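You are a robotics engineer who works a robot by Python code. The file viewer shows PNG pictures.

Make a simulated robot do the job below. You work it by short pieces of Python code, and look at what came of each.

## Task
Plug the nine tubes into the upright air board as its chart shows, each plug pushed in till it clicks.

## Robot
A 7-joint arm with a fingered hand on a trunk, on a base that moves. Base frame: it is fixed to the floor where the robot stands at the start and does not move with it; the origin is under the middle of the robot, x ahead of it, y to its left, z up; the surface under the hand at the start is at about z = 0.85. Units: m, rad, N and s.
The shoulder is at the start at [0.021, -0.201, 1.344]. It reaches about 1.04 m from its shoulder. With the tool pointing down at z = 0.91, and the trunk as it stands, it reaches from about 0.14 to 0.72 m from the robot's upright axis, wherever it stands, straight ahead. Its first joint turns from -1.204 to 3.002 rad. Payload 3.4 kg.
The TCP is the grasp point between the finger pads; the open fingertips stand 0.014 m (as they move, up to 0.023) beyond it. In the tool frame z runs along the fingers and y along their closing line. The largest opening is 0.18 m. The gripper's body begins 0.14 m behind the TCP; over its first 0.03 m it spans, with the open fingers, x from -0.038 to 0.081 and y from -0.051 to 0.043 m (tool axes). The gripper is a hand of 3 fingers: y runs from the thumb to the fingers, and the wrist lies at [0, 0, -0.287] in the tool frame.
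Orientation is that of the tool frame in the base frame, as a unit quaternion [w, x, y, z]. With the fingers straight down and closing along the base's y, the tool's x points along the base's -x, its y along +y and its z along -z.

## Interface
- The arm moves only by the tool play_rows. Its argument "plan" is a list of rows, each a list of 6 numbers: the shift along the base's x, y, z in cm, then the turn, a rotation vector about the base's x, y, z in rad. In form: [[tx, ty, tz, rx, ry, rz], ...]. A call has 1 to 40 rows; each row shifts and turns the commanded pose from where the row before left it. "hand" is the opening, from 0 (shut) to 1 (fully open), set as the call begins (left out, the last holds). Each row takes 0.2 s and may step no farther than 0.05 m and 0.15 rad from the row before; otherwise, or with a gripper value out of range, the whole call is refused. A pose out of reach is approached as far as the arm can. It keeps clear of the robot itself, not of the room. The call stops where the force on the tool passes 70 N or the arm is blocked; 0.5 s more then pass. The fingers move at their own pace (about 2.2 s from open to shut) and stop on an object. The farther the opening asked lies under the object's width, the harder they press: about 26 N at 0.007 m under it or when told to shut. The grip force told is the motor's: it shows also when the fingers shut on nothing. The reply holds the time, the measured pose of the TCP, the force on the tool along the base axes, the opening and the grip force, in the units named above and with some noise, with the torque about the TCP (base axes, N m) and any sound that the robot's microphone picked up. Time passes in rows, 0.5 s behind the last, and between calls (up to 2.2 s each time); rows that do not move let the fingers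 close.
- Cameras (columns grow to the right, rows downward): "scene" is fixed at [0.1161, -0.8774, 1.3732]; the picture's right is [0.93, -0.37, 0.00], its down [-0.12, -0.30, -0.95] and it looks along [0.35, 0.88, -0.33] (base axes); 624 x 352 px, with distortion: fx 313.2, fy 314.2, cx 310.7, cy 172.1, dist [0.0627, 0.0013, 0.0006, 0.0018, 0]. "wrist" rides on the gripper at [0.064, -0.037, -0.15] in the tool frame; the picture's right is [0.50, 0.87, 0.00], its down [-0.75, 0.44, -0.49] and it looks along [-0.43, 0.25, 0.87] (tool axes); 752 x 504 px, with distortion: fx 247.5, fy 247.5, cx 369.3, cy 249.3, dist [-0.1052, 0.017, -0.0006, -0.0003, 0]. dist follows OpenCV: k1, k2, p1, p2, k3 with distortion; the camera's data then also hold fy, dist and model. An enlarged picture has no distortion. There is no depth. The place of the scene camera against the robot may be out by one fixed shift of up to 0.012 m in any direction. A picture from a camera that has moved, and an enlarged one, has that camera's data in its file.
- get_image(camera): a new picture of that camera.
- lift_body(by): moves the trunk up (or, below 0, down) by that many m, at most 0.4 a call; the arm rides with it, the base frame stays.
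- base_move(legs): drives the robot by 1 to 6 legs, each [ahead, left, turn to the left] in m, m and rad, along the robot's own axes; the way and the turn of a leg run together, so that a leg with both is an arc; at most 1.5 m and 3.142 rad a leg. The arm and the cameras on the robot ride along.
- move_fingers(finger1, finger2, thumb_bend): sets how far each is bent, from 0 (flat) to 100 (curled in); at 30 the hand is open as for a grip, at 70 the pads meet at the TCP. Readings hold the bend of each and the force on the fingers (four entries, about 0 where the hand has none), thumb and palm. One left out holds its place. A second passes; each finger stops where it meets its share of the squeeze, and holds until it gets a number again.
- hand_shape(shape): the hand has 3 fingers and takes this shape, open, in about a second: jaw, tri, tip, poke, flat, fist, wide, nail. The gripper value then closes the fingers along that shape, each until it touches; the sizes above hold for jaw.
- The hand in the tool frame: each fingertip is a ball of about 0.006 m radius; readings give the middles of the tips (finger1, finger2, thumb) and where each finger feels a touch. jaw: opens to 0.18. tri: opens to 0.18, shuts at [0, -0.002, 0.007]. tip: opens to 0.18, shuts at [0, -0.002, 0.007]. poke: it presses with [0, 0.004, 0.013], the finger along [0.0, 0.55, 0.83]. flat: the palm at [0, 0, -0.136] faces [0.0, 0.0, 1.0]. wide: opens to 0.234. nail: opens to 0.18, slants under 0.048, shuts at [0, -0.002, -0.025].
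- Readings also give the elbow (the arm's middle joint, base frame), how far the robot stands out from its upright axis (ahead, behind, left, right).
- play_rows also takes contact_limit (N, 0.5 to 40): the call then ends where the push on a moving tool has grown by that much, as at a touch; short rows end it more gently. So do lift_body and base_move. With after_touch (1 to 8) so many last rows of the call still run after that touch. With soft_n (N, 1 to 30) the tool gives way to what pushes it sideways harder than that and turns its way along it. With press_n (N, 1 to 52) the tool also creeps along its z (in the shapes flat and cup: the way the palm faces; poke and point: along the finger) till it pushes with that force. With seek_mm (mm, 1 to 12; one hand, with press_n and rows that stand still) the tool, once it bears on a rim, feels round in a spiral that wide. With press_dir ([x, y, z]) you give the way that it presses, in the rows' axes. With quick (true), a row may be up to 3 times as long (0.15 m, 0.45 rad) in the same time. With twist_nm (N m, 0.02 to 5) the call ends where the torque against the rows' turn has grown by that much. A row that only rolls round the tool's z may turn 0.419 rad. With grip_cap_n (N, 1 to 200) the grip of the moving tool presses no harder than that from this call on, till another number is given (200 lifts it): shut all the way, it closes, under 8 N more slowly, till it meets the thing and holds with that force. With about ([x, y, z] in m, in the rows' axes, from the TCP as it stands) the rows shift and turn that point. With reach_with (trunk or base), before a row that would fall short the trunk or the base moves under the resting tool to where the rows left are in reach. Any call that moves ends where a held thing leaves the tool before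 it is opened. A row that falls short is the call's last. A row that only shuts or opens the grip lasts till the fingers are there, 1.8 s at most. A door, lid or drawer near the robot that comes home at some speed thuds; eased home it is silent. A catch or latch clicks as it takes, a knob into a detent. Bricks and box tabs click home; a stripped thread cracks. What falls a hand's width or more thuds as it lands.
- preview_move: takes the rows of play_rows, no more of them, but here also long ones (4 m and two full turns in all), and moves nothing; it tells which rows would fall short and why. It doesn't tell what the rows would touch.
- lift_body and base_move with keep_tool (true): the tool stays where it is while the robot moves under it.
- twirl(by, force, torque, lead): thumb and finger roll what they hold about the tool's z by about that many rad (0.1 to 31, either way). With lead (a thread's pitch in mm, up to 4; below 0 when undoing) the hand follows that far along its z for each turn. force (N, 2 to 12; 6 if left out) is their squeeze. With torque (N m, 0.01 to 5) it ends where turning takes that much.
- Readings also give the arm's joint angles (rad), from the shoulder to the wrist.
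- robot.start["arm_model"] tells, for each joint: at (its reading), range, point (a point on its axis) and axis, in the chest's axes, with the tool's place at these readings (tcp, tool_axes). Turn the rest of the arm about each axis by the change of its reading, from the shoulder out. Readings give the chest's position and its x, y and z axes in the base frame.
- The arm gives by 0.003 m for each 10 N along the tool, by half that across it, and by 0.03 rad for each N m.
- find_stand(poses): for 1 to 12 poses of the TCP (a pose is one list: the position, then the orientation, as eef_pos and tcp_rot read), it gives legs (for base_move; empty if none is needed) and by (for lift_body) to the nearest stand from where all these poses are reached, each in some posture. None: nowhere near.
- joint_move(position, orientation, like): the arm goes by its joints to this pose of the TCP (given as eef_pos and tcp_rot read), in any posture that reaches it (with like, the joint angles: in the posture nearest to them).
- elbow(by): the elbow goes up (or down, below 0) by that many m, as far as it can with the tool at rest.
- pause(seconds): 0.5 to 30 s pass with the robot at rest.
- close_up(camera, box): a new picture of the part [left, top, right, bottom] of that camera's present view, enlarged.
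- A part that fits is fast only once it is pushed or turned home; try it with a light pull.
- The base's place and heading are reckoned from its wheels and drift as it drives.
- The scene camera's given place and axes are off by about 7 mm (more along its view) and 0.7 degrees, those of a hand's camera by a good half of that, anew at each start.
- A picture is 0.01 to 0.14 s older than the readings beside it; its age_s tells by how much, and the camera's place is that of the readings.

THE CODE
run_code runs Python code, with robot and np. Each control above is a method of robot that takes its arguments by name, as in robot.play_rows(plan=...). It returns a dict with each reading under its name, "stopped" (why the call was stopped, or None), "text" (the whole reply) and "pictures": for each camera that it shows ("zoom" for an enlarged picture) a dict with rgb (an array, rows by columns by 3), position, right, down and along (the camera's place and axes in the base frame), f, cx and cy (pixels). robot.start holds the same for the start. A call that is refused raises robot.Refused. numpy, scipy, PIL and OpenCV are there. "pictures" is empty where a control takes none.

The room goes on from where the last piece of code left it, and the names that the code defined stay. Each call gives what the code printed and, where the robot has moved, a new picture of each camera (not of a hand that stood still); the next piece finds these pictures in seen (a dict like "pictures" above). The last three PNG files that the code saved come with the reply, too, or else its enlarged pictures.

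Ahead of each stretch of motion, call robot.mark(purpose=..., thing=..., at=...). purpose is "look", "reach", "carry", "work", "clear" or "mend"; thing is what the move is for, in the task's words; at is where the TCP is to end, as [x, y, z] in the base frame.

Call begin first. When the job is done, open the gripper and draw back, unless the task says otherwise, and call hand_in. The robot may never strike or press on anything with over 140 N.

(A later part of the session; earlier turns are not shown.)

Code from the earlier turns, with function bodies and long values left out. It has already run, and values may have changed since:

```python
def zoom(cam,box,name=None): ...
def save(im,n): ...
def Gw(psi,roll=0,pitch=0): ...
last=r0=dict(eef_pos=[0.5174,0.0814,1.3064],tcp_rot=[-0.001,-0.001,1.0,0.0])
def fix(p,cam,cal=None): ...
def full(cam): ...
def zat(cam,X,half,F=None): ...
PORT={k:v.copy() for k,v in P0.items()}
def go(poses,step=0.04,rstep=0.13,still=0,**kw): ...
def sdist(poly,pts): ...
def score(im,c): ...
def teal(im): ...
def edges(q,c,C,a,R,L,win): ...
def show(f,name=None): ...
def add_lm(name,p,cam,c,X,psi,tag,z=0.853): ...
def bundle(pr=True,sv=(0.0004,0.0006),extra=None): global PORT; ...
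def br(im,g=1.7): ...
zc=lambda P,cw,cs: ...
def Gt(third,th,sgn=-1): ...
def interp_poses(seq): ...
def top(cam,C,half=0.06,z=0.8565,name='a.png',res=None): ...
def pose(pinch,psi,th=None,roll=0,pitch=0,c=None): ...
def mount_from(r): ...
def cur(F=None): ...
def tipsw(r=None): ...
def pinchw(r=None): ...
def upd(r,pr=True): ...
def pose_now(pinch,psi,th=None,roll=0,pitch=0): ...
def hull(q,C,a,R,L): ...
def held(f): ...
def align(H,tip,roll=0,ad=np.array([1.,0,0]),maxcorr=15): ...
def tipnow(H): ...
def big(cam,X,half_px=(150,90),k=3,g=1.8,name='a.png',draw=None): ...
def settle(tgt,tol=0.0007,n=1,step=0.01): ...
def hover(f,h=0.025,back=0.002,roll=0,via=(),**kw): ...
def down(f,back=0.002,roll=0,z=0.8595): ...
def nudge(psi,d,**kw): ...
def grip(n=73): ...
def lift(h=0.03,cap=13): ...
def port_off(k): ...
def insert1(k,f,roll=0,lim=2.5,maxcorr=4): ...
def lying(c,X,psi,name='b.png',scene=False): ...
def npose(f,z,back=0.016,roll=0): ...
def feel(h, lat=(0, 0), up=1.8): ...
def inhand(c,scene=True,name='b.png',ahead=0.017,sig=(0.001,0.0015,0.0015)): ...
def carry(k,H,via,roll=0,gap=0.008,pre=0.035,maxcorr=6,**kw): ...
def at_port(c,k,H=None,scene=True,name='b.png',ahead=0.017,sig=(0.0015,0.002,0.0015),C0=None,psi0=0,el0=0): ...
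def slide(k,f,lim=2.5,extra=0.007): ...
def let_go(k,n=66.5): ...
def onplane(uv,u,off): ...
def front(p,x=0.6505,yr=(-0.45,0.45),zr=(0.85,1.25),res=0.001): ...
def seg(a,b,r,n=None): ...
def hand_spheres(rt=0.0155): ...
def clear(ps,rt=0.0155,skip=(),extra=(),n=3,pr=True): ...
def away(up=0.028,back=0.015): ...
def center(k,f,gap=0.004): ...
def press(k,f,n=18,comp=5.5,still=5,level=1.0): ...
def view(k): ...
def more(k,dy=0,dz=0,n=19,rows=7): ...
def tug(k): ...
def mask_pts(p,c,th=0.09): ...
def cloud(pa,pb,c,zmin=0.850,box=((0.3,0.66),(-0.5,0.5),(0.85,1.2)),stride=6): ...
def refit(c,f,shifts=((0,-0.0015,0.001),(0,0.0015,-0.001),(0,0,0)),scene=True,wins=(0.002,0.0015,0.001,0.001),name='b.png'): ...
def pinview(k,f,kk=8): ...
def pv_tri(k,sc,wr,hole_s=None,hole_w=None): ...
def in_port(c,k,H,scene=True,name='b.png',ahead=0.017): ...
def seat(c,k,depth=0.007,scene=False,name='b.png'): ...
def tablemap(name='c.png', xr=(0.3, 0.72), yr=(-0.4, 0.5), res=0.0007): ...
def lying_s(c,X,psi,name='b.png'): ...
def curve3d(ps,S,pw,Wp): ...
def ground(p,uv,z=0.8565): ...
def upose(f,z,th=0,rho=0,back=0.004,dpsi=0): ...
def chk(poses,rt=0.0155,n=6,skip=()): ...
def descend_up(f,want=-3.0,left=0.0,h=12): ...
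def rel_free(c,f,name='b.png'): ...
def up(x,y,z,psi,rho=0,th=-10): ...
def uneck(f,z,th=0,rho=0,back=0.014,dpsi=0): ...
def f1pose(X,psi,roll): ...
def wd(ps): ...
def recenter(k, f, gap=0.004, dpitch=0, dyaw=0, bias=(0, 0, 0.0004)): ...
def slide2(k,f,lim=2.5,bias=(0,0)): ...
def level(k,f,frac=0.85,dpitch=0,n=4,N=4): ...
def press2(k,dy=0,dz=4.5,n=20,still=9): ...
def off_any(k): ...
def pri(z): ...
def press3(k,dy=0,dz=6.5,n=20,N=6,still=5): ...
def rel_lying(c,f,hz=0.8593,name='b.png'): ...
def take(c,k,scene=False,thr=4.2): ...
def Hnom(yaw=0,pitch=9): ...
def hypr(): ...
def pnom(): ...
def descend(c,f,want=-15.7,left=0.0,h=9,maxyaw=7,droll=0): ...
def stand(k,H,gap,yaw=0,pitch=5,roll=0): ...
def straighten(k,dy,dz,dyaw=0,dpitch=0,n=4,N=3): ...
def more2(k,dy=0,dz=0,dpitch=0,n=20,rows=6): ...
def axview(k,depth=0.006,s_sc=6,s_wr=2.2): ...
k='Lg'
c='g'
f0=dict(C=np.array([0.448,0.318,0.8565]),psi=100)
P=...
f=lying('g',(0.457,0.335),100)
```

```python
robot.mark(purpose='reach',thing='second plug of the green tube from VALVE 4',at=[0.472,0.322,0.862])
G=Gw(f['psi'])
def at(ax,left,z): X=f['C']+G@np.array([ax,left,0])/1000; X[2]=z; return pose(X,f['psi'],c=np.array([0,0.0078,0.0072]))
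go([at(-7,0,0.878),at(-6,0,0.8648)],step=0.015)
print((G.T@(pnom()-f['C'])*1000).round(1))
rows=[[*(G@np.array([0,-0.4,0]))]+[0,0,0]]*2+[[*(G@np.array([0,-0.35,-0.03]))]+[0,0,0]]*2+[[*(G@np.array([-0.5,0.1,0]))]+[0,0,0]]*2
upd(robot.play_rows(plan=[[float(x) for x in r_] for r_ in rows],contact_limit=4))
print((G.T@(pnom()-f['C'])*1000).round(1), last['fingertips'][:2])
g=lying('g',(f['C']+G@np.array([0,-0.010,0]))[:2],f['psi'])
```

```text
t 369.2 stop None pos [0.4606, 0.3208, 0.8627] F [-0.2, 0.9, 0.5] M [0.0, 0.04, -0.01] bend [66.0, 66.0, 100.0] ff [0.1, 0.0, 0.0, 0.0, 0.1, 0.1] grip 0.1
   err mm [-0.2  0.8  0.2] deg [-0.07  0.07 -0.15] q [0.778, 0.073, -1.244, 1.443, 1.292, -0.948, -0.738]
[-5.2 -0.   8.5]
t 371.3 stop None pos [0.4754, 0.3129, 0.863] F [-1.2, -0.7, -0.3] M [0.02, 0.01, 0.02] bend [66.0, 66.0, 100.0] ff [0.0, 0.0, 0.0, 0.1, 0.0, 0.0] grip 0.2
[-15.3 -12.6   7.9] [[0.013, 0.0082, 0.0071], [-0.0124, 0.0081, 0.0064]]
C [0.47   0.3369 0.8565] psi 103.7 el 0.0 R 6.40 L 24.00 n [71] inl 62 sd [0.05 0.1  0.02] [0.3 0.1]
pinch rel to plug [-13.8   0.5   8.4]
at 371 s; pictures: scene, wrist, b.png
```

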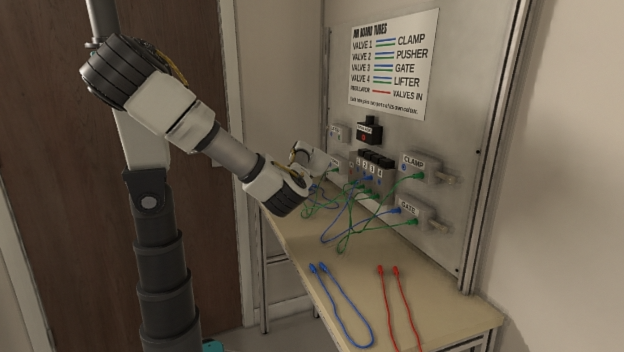

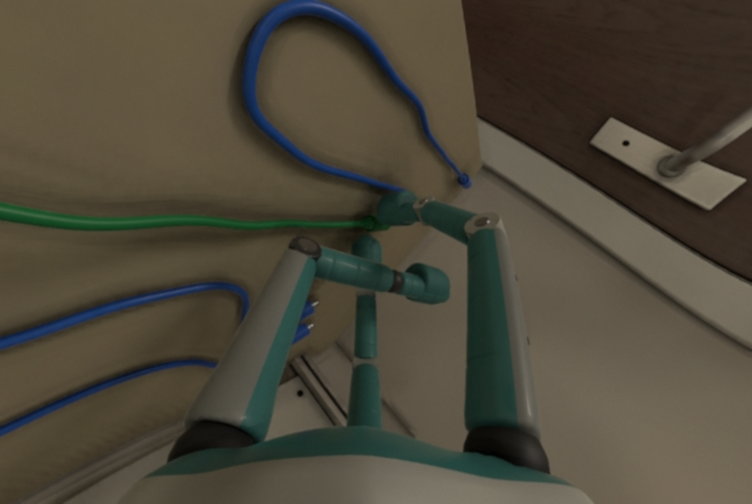

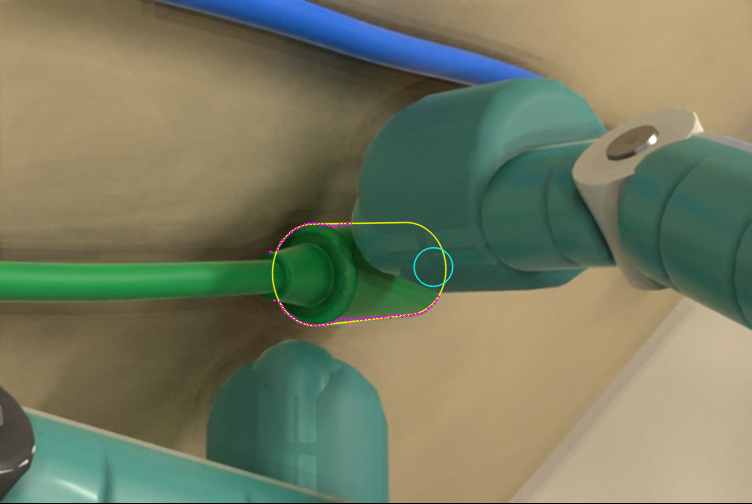

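```python
f=g; G=Gw(f['psi']); l=G@np.array([-2.2,-0.5,0])
feel(7.4,lat=(l[0],l[1])); e=rel_lying('g',f)
```

```text
t 374.0 stop stopped in row 12: the held thing left the tool; the commanded pose is now the measured one pos [0.4759, 0.3101, 0.857] F [-0.3, -0.6, 0.4] M [0.0, -0.02, -0.03] bend [66.0, 66.0, 100.0] ff [0.0, 0.0, 0.1, 0.1, 0.0, 0.0] grip 0.1
   extra {'a touch in row 6; it went on from row 12': '', 'stopped in row 12': 'the held thing left the tool; the commanded pose is now the measured one'}
   tips [[0.013, 0.0082, 0.0071], [-0.0124, 0.0081, 0.0064]] [0.8581 0.8584]
C [0.4699 0.3389 0.8549] psi 102.3 el 0.1 R 6.40 L 24.00 n [71] inl 56 sd [0.05 0.11 0.02] [0.3 0.1]
   pinch rel to plug [-18.8   0.2   2.8] pinch z 0.8577 yaw diff -0.5
at 374 s; pictures: scene, wrist, b.png
```

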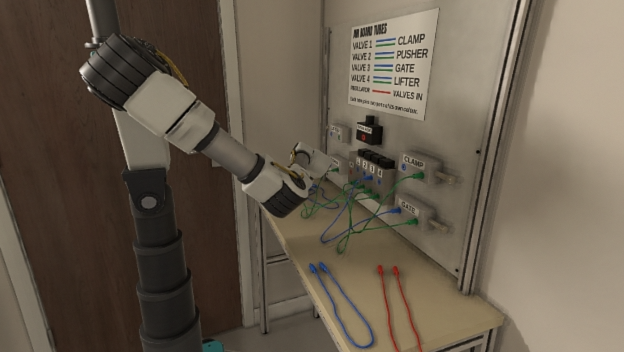

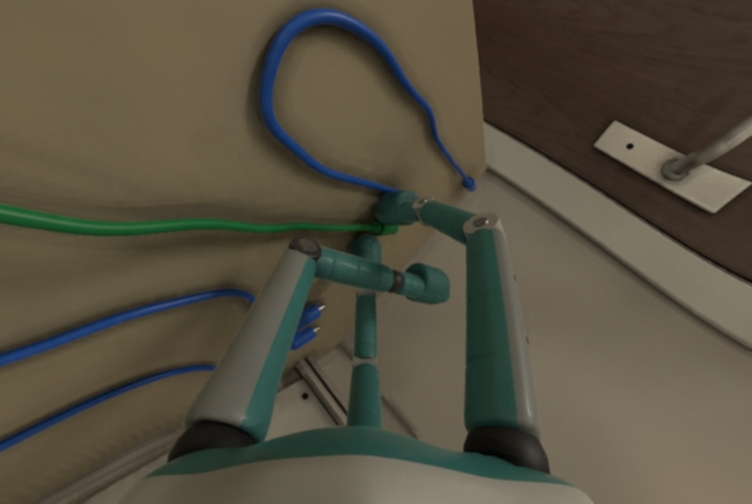

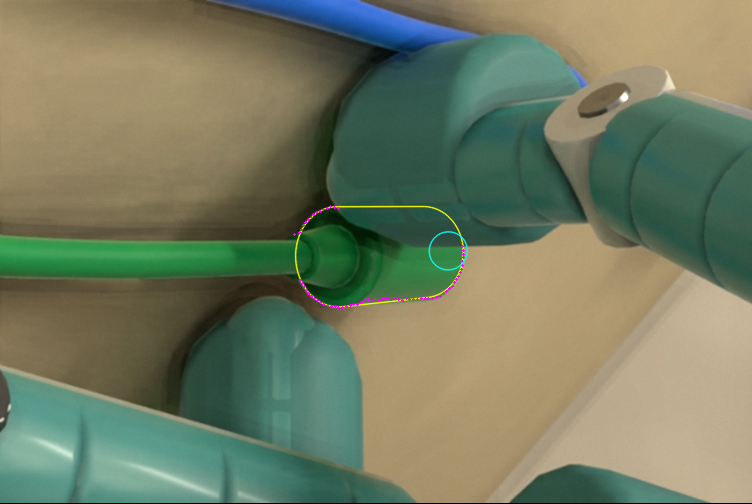

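```python
nudge(102.3,[2.6,-0.2,0]); f=take('g','Lg')
```

```text
t 374.7 stop None pos [0.4755, 0.3123, 0.8572] F [0.0, -1.1, -0.3] M [0.01, 0.0, 0.04] bend [66.0, 66.0, 100.0] ff [0.0, 0.0, 0.0, 0.0, 0.0, 0.1] grip 0.0
t 375.8 stop None pos [0.4762, 0.3124, 0.858] F [-0.23, 0.33, 2.09] M [0.04, 0.04, 0.02] bend [68.0, 68.0, 100.0] ff [4.8, 5.2, 0.0, 0.0, 0.0, 0.0] grip 4.6
   extra {'touch': [[0.008, 0.0051, 0.0108], [-0.0076, 0.0041, 0.0115], None]}
   tips [[0.0113, 0.0043, 0.0077], [-0.0102, 0.0048, 0.0083]] [0.8563 0.8563]
t 377.1 stop None pos [0.4769, 0.3115, 0.8808] F [-0.1, 0.0, -0.4] M [-0.01, -0.01, -0.03] bend [69.0, 69.0, 100.0] ff [2.7, 2.8, 0.0, 0.1, 0.0, 0.0] grip 2.3
   extra {'touch': [[0.0056, 0.0052, 0.0127], [-0.0065, 0.005, 0.0136], None]}
   tips [[0.0072, 0.0037, 0.0068], [-0.0086, 0.0037, 0.007]]
t 378.0 stop None pos [0.477, 0.3118, 0.881] F [0.1, -0.23, 0.01] M [-0.04, 0.0, 0.0] bend [69.0, 69.0, 100.0] ff [5.5, 5.5, 0.0, 0.0, 0.1, 0.0] grip 5.6
   extra {'touch': [[0.0068, 0.0038, 0.0132], [-0.0056, 0.0049, 0.0127], None]}
   tips [[0.0082, 0.002, 0.0075], [-0.0094, 0.002, 0.0065]] [0.8788 0.8794]
C [0.4704 0.3345 0.8758] psi 104.5 el -3.1 R 6.40 L 24.00 n [31] inl 29 sd [0.36 1.14 0.6 ] [1.8 1.4]
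   neck rel to pinch mm [ 0.5  0.9 -2.4] yaw 2.6 pitch -3.0
at 378 s; pictures: scene, wrist, b.png
```

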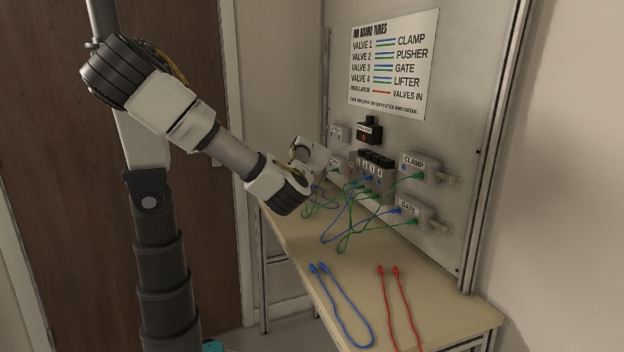

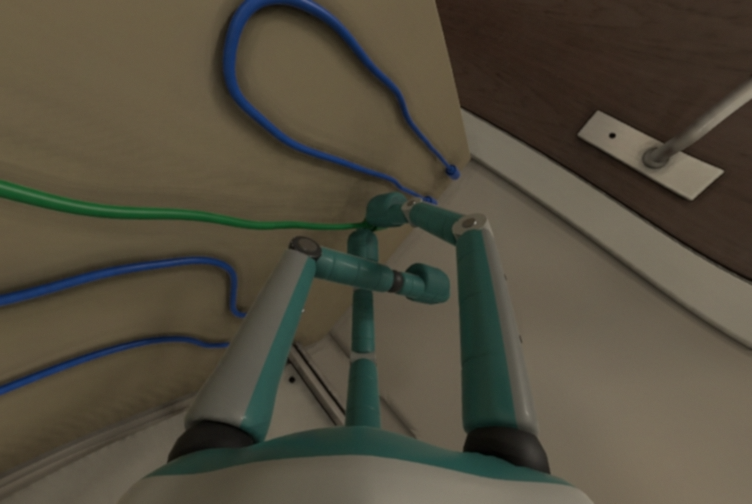

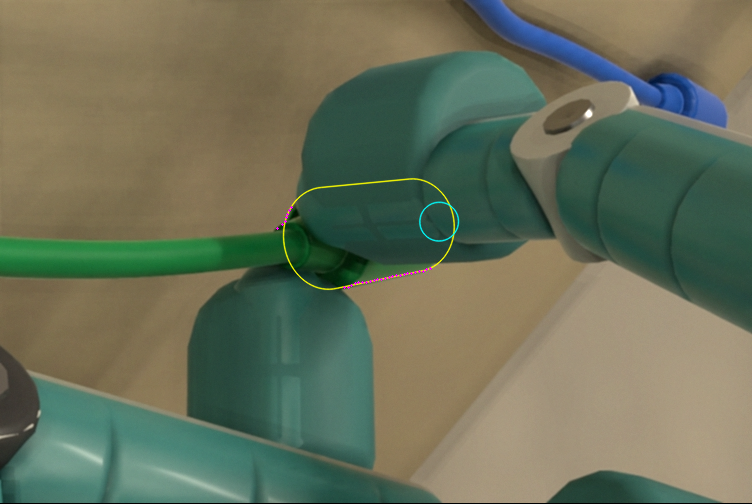

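```python
H=Hnom(1.5,1)
st=stand(k,H,0.011,yaw=-1,pitch=1); pr=stand(k,H,0.04,yaw=3,pitch=1)
P=[pose((0.495,0.29,0.96),88),pose((0.535,0.24,1.06),45),pr,st]
print([wd(x) for x in P])
if chk(P,rt=0.0095):
    go(P,step=0.035,still=1); print(last['fingertips'][:2])
    f=at_port(c,k,H); pinview(k,f); tablemap()
```

```text
[0.573, 0.462, 0.508, 0.541]
   min clearance per leg [49, 77, 67, 39]
   every row is in reach
t 382.0 stop None pos [0.5918, 0.1998, 1.1065] F [-0.2, -0.4, -0.5] M [-0.01, -0.02, -0.02] bend [69.0, 69.0, 100.0] ff [5.5, 5.4, 0.1, 0.0, 0.0, 0.0] grip 5.2
   extra {'touch': [[0.0058, 0.0041, 0.0145], [-0.0069, 0.0053, 0.0141], None]}
   err mm [-0.2  2.5 -1.1] deg [ 0.12 -0.17 -0.17] q [0.74, -0.262, -1.121, 1.667, -0.241, -1.854, 1.073]
[[0.0082, 0.002, 0.0075], [-0.0092, 0.0032, 0.0065]]
   view offset mm [0.  1.  0.4] ['Lb', 'Pg', 'Pb', 'REG']
C [0.6157 0.2003 1.1023] psi 3.0 el 10.3 R 6.39 L 24.00 n [34, 42] inl 59 sd [0.05 0.11 0.13] [0.8 0.9]
   neck rel to pinch [-0.4  1.3 -4. ] tip - port mm [-12.2   3.9   2.5]
split at 720
at 382 s; pictures: scene, wrist, b.png, a.png, c.png
```

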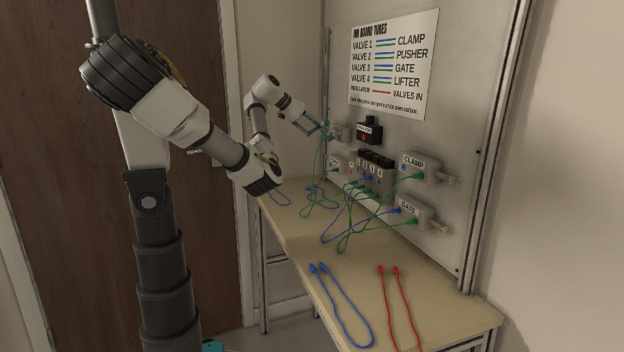

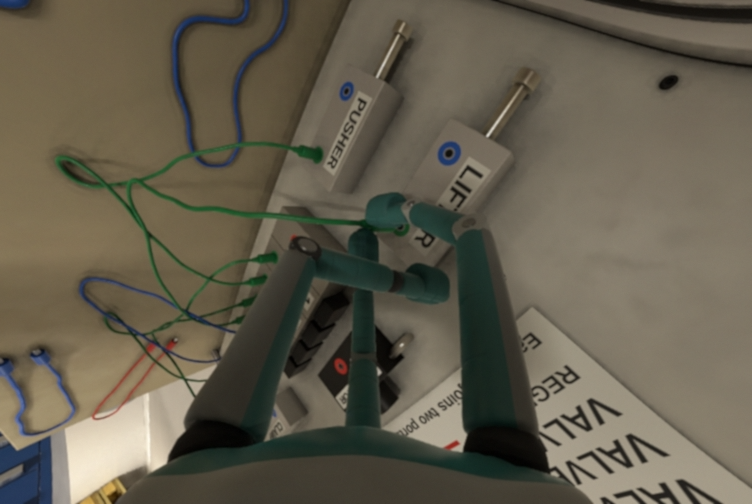

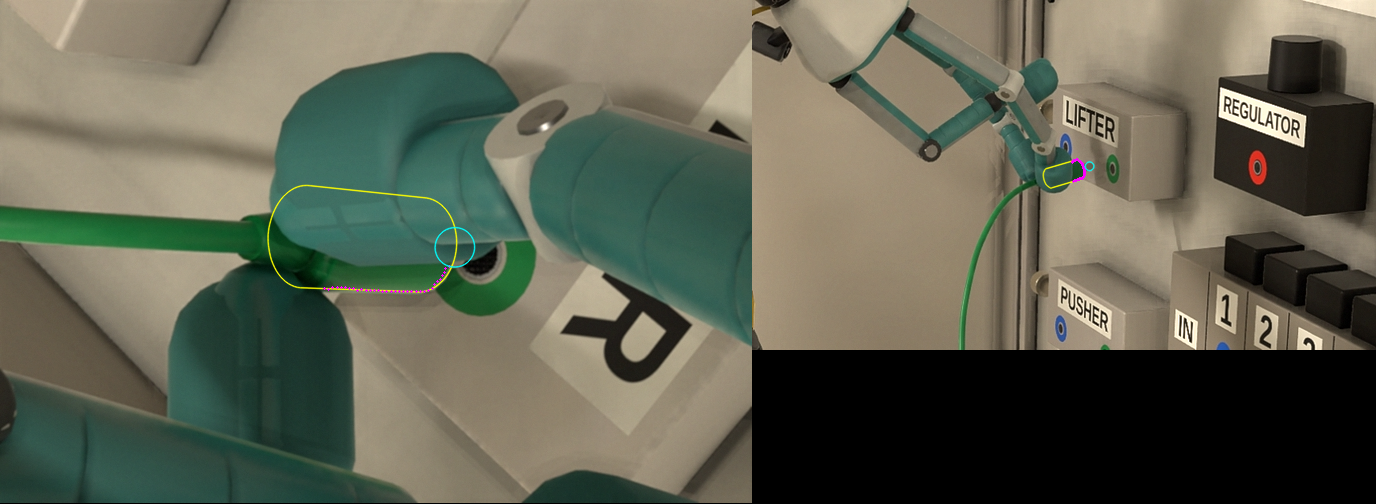

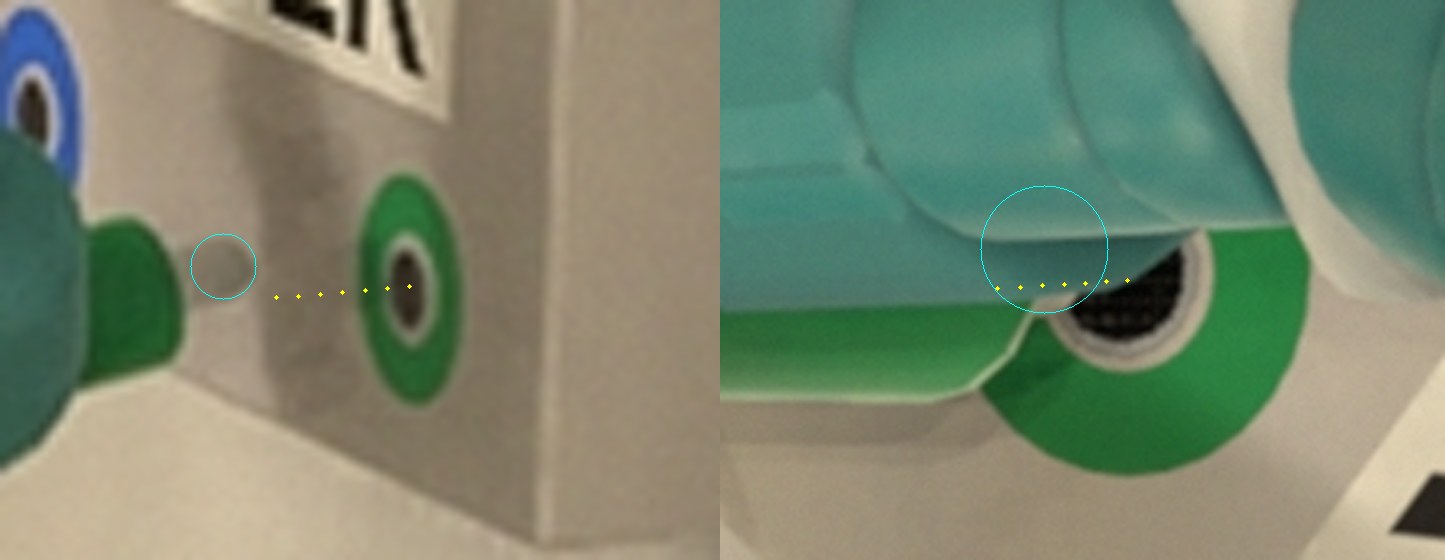

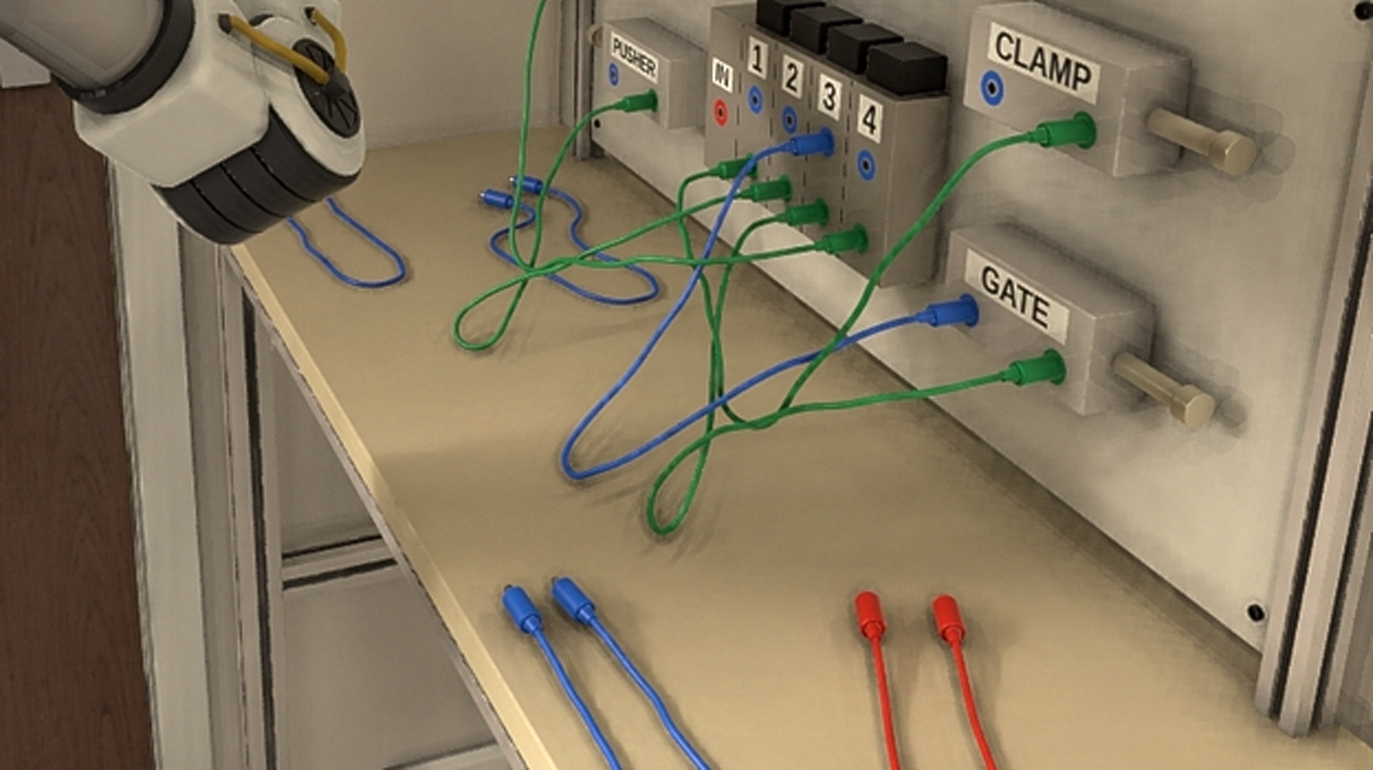

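```python
recenter(k,f,gap=0.004,dpitch=8,dyaw=-1.5); H=f['H']
f=at_port(c,k,H); pinview(k,f); hypr(); print(last['fingertips'][:2])
```

```text
t 383.2 stop None pos [0.6006, 0.1969, 1.1109] F [0.5, -0.5, 0.1] M [0.0, 0.0, -0.01] bend [69.0, 69.0, 100.0] ff [5.4, 5.5, 0.1, 0.0, 0.0, 0.0] grip 5.8
   extra {'touch': [[0.0056, 0.004, 0.0139], [-0.0064, 0.0063, 0.0148], None]}
   view offset mm [0.  0.5 1.5] ['Lb', 'Pg', 'Pb', 'REG']
C [0.6236 0.1969 1.1028] psi 5.5 el 7.5 R 6.40 L 24.00 n [34, 40] inl 60 sd [0.05 0.11 0.14] [0.8 1. ]
   neck rel to pinch [ 0.8 -0.3 -5.9] tip - port mm [-4.2  1.5  2. ]
split at 720
hand yaw,pitch,roll [-2.6  9.  -0.5]
[[0.0082, 0.002, 0.0075], [-0.0092, 0.0032, 0.0065]]
at 383 s; pictures: scene, wrist, b.png, a.png
```

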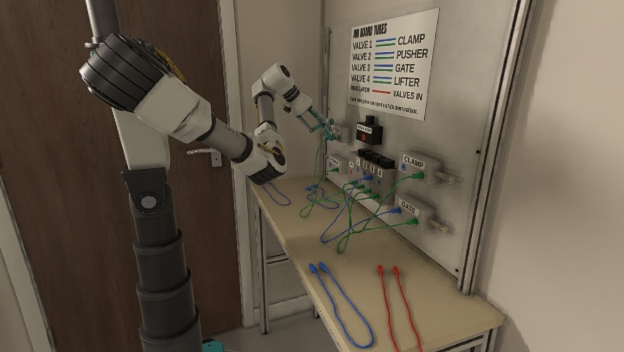

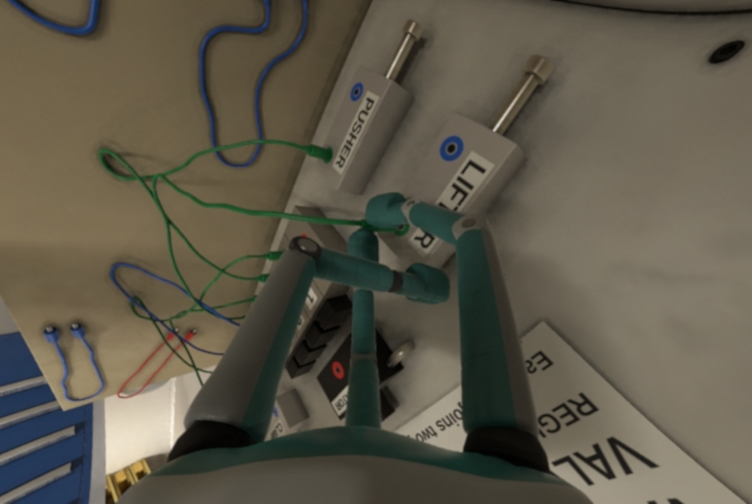

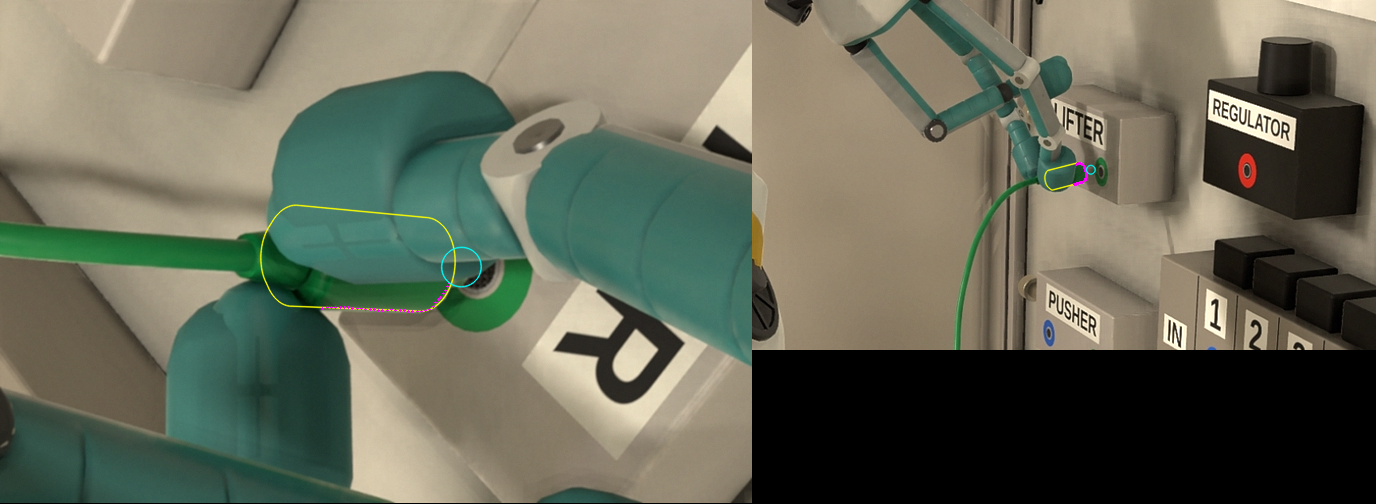

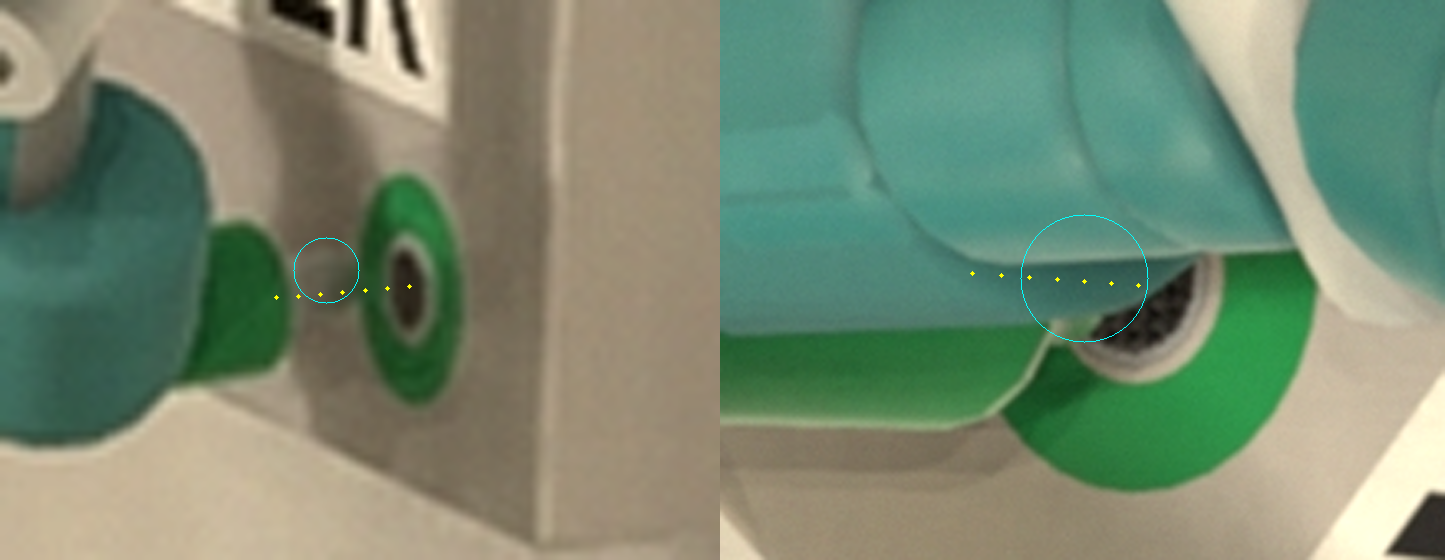

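```python
H=f['H']
rows=[[0.15,0,-0.04,0,0,0]]+[[0.2,0,0,0,0,0]]*5
upd(robot.play_rows(plan=rows,contact_limit=2.5)); print(last['fingertips'][:2],((pinchw()-PORT[k])*1000).round(1))
axview(k,depth=0.005)
```

```text
t 384.8 stop None pos [0.6123, 0.1967, 1.1101] F [-0.9, 0.0, 0.4] M [0.0, 0.0, 0.02] bend [70.0, 69.0, 100.0] ff [5.2, 6.0, 0.1, 0.0, 0.1, 0.1] grip 6.0
   extra {'touch': [[0.004, 0.0013, 0.0127], [-0.006, 0.0061, 0.0117], None]}
[[0.0066, -0.0007, 0.0059], [-0.0077, 0.0055, 0.0067]] [-31.7  -1.7   2.9]
   view offset mm [0.  0.4 0.8] ['Lb', 'Pg', 'Pb', 'REG']
at 385 s; pictures: scene, wrist, a.png, b.png
```

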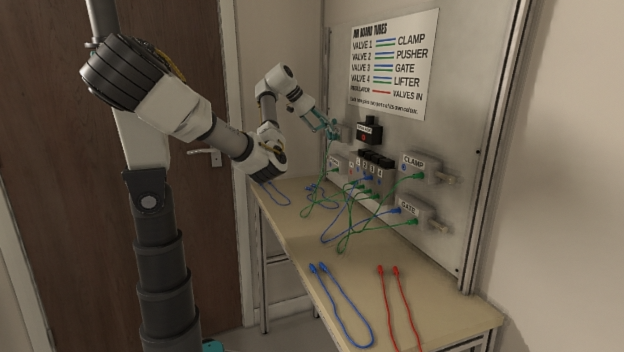

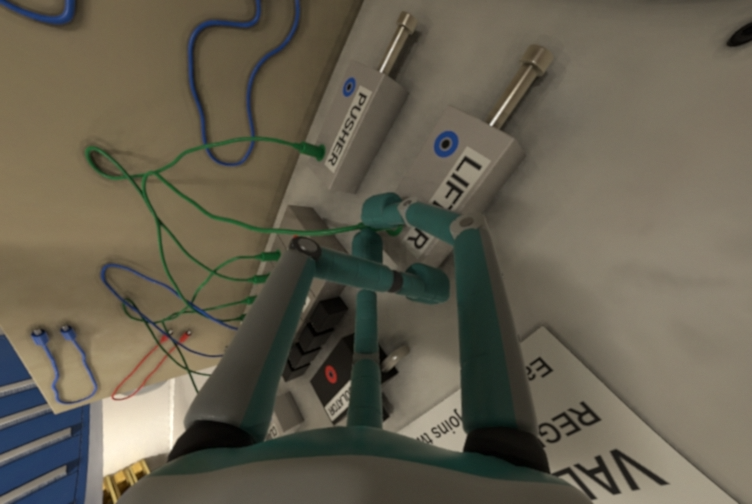

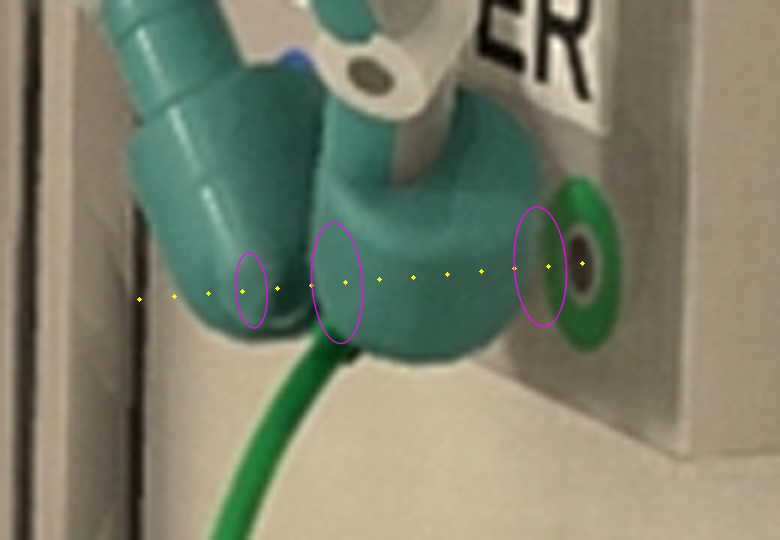

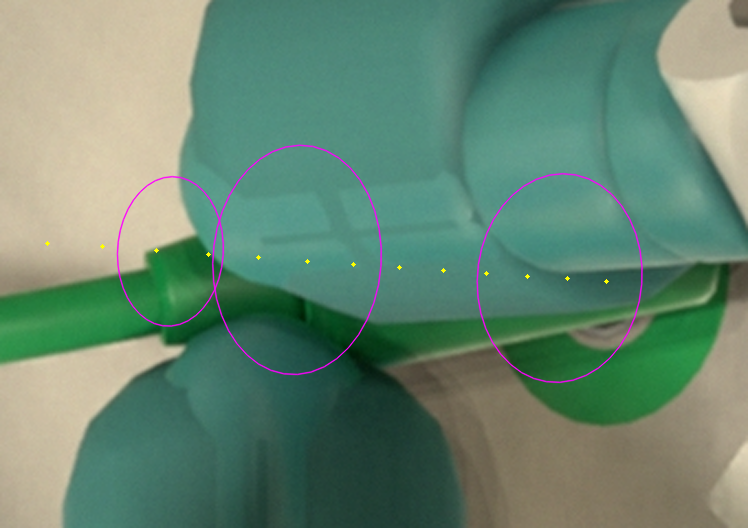

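```python
big('scene',PORT[k]-[0.02,0,0],(100,70),4,name='a.png'); save(br(zat('wrist',PORT[k]-[0.015,0,0],0.025)['rgb']),'b.png')
print(last['touch'], tipsw()-PORT[k])
o=pv_tri(k,(335,348),(168+720,297)); print(((o[0]-PORT[k])*1000).round(1))
```

```text
[[0.004, 0.0013, 0.0127], [-0.006, 0.0061, 0.0117], None] [[-0.034   0.0055  0.0012]
 [-0.0294 -0.009   0.0047]
 [-0.022  -0.0009  0.0705]]
(array([0.6179, 0.1911, 1.0986]), [0.0005196493679588389, 0.0005196493679589405])
[-31.6  -6.3  -5.1]
at 385 s; pictures: a.png, b.png
```

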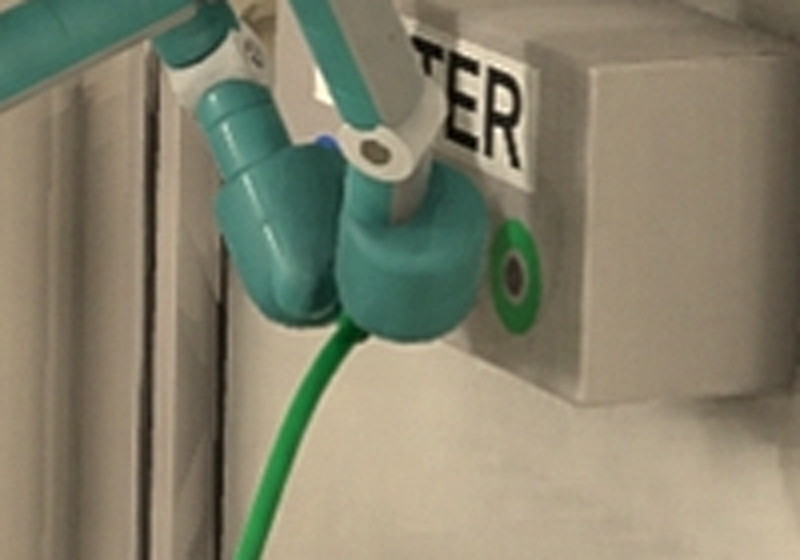

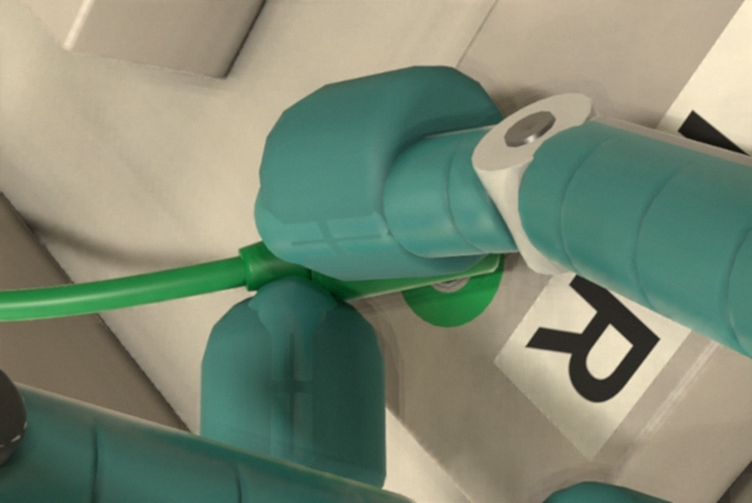

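```python
robot.mark(purpose='mend',thing='green plug for LIFTER, swivelled in the pinch',at=[0.495,0.30,0.862])
p,R=cur()
P=[(p+[-0.025,0,-0.003],R),pose((0.545,0.24,1.03),30,pitch=8),pose((0.503,0.29,0.92),62,pitch=5),pose((0.495,0.30,0.868),70,pitch=3)]
print([wd(x) for x in P])
if chk(P,rt=0.0095):
    go(P,step=0.03,still=1); print(last['fingertips'][:2],pinchw())
    save(br(zat('wrist',pinchw(),0.03)['rgb']),'b.png'); tablemap()
```

```text
[0.559, 0.5, 0.538, 0.572]
   min clearance per leg [22, 45, 61, 63]
   every row is in reach
t 386.0 stop stopped in row 5: the held thing left the tool; the commanded pose is now the measured one pos [0.5726, 0.2081, 1.0833] F [-0.3, 0.9, -0.6] M [-0.01, -0.01, 0.01] bend [71.0, 70.0, 100.0] ff [0.1, 0.0, 0.0, 0.1, 0.0, 0.0] grip 0.1
   extra {'stopped in row 5': 'the held thing left the tool; the commanded pose is now the measured one'}
   err mm [ 80.1 -83.  216.1] deg [ -3.95   4.62 -62.11] q [0.731, -0.229, -1.084, 1.74, -0.058, -1.868, 0.963]
[[0.003, -0.0008, 0.0044], [-0.0036, 0.0056, 0.006]] [0.5768 0.2076 1.0816]
at 386 s; pictures: scene, wrist, b.png, c.png
```

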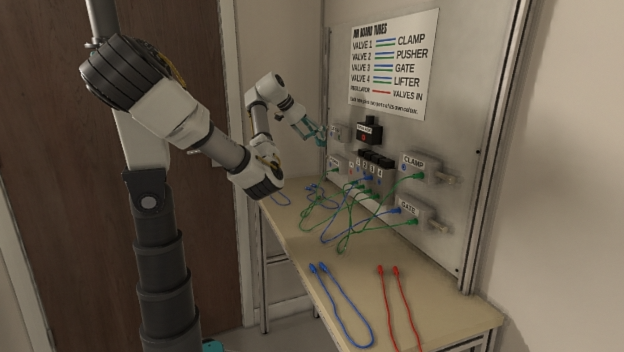

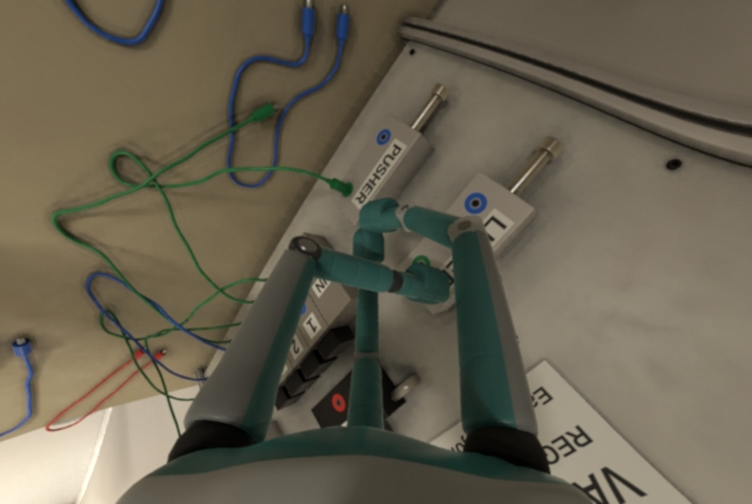

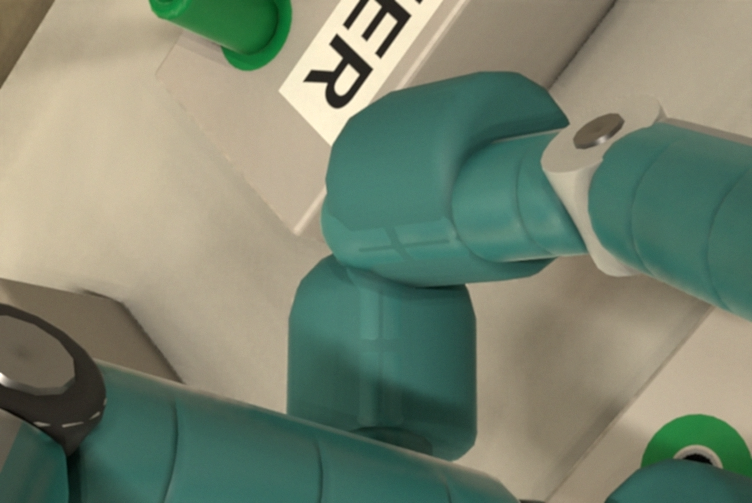

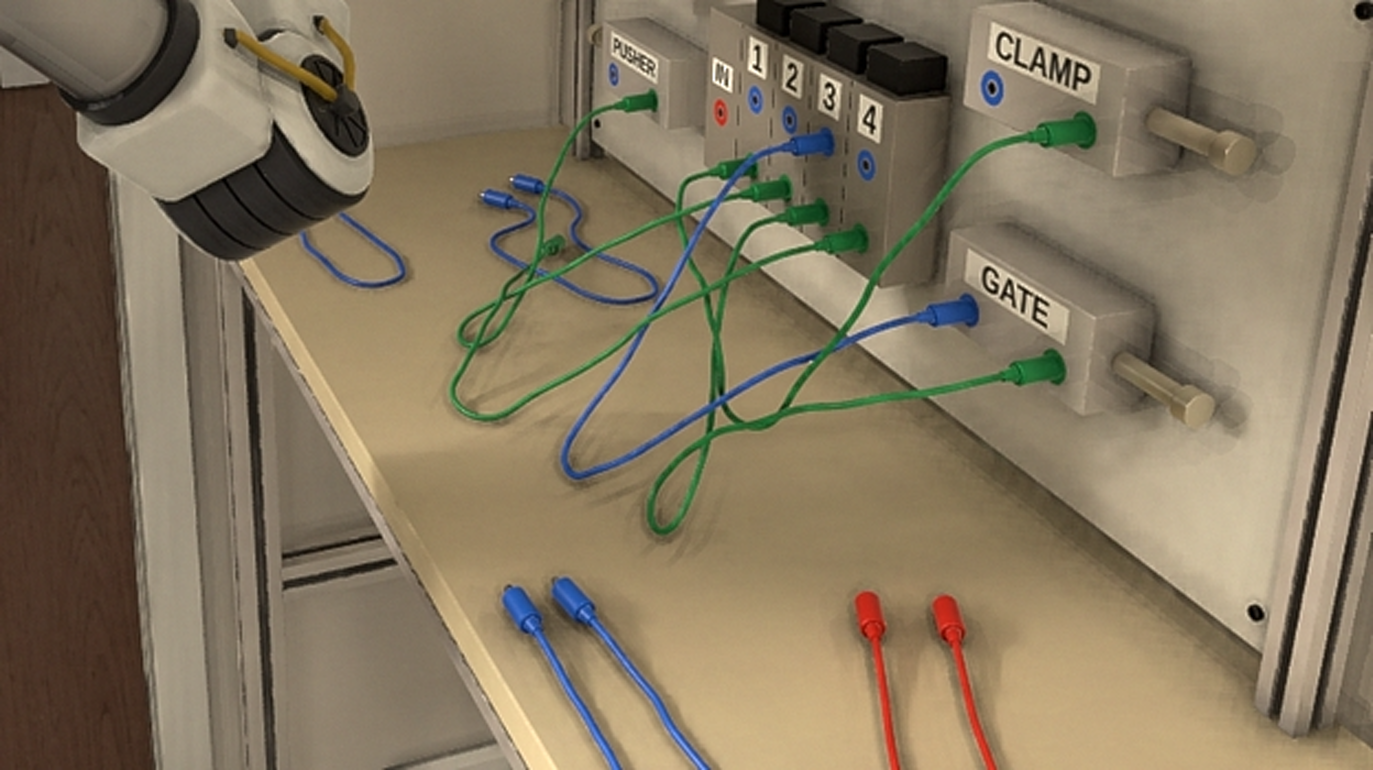

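```python
top('wrist',(0.54,0.22),half=0.13,name='a.png'); save(br(zat('wrist',(0.56,0.22,0.856),0.05)['rgb']),'b.png'); top('scene',(0.54,0.22),half=0.1,name='c.png');
```

```text
at 386 s; pictures: a.png, b.png, c.png
```

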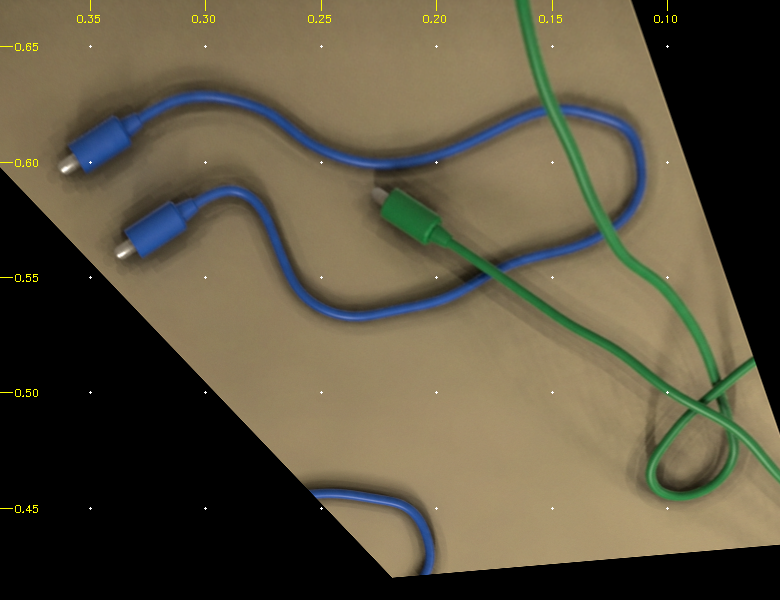

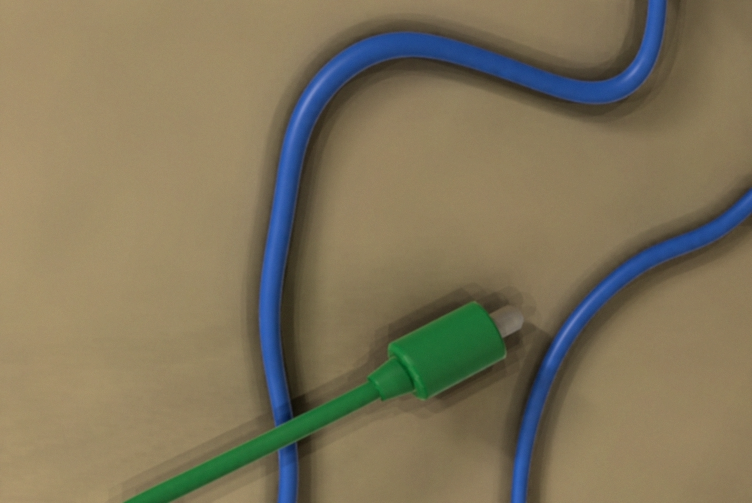

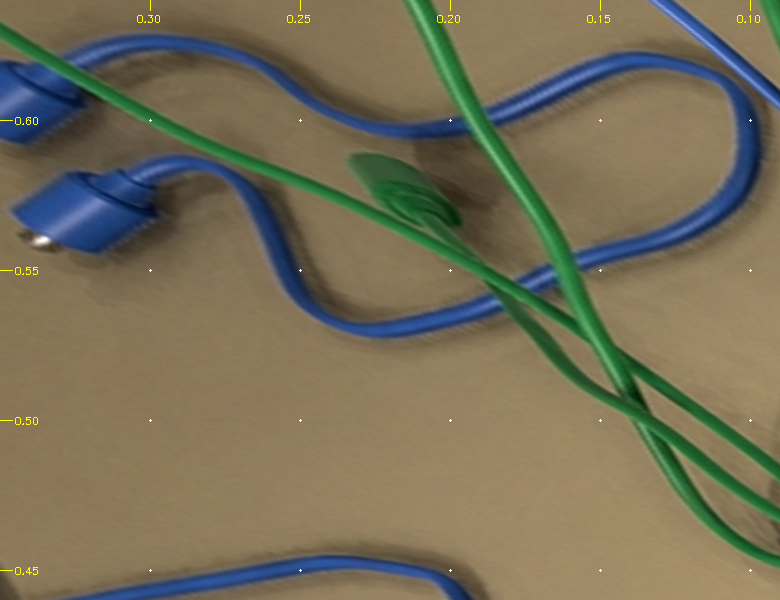

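```python
f=lying('g',(0.577,0.212),55,scene=False)
pw=fix(full('wrist'),'wrist'); ps=fix(full('scene'),'scene')
print(pw['position'])
def gtri(Sg,Wg,z=0.8565):
    Wg=np.array(Wg,float); t=np.r_[0,np.cumsum(np.linalg.norm(np.diff(Wg,axis=0),axis=1))]; tt=np.linspace(0,t[-1],400)
    Wd=np.stack([np.interp(tt,t,Wg[:,0]),np.interp(tt,t,Wg[:,1]),np.full(400,z)],1); o2=pw['position']; o=ps['position']; out=[]
    for s in Sg:
        v=np.r_[s,z]-o; v/=np.linalg.norm(v); V=Wd-o2; n=np.cross(v,V); ds=n@(o2-o)/np.linalg.norm(n,axis=1)
        for j in np.where(np.sign(ds[:-1])!=np.sign(ds[1:]))[0]:
            A=np.stack([v,-V[j]],1); l=np.linalg.lstsq(A,o2-o,rcond=None)[0]; out.append(o+v*l[0]); print(s,out[-1].round(3))
    return out
za=zoom('scene',[296,156,356,222]); zs=fix(za,'scene'); save(br(za['rgb']),'a.png')
zw=zoom('wrist',[90,90,380,284]); save(br(zw['rgb']),'c.png'); zw=fix(zw,'wrist')
```

```text
C [0.5764 0.211  0.8565] psi 56.5 el -0.0 R 6.39 L 24.00 n [106] inl 87 sd [0.03 0.04 0.02] [0.2 0.1]
pinch rel to plug [ -2.7  -2.5 225.1]
[0.4363 0.2535 1.1788]
at 386 s; pictures: b.png, a.png, c.png
```

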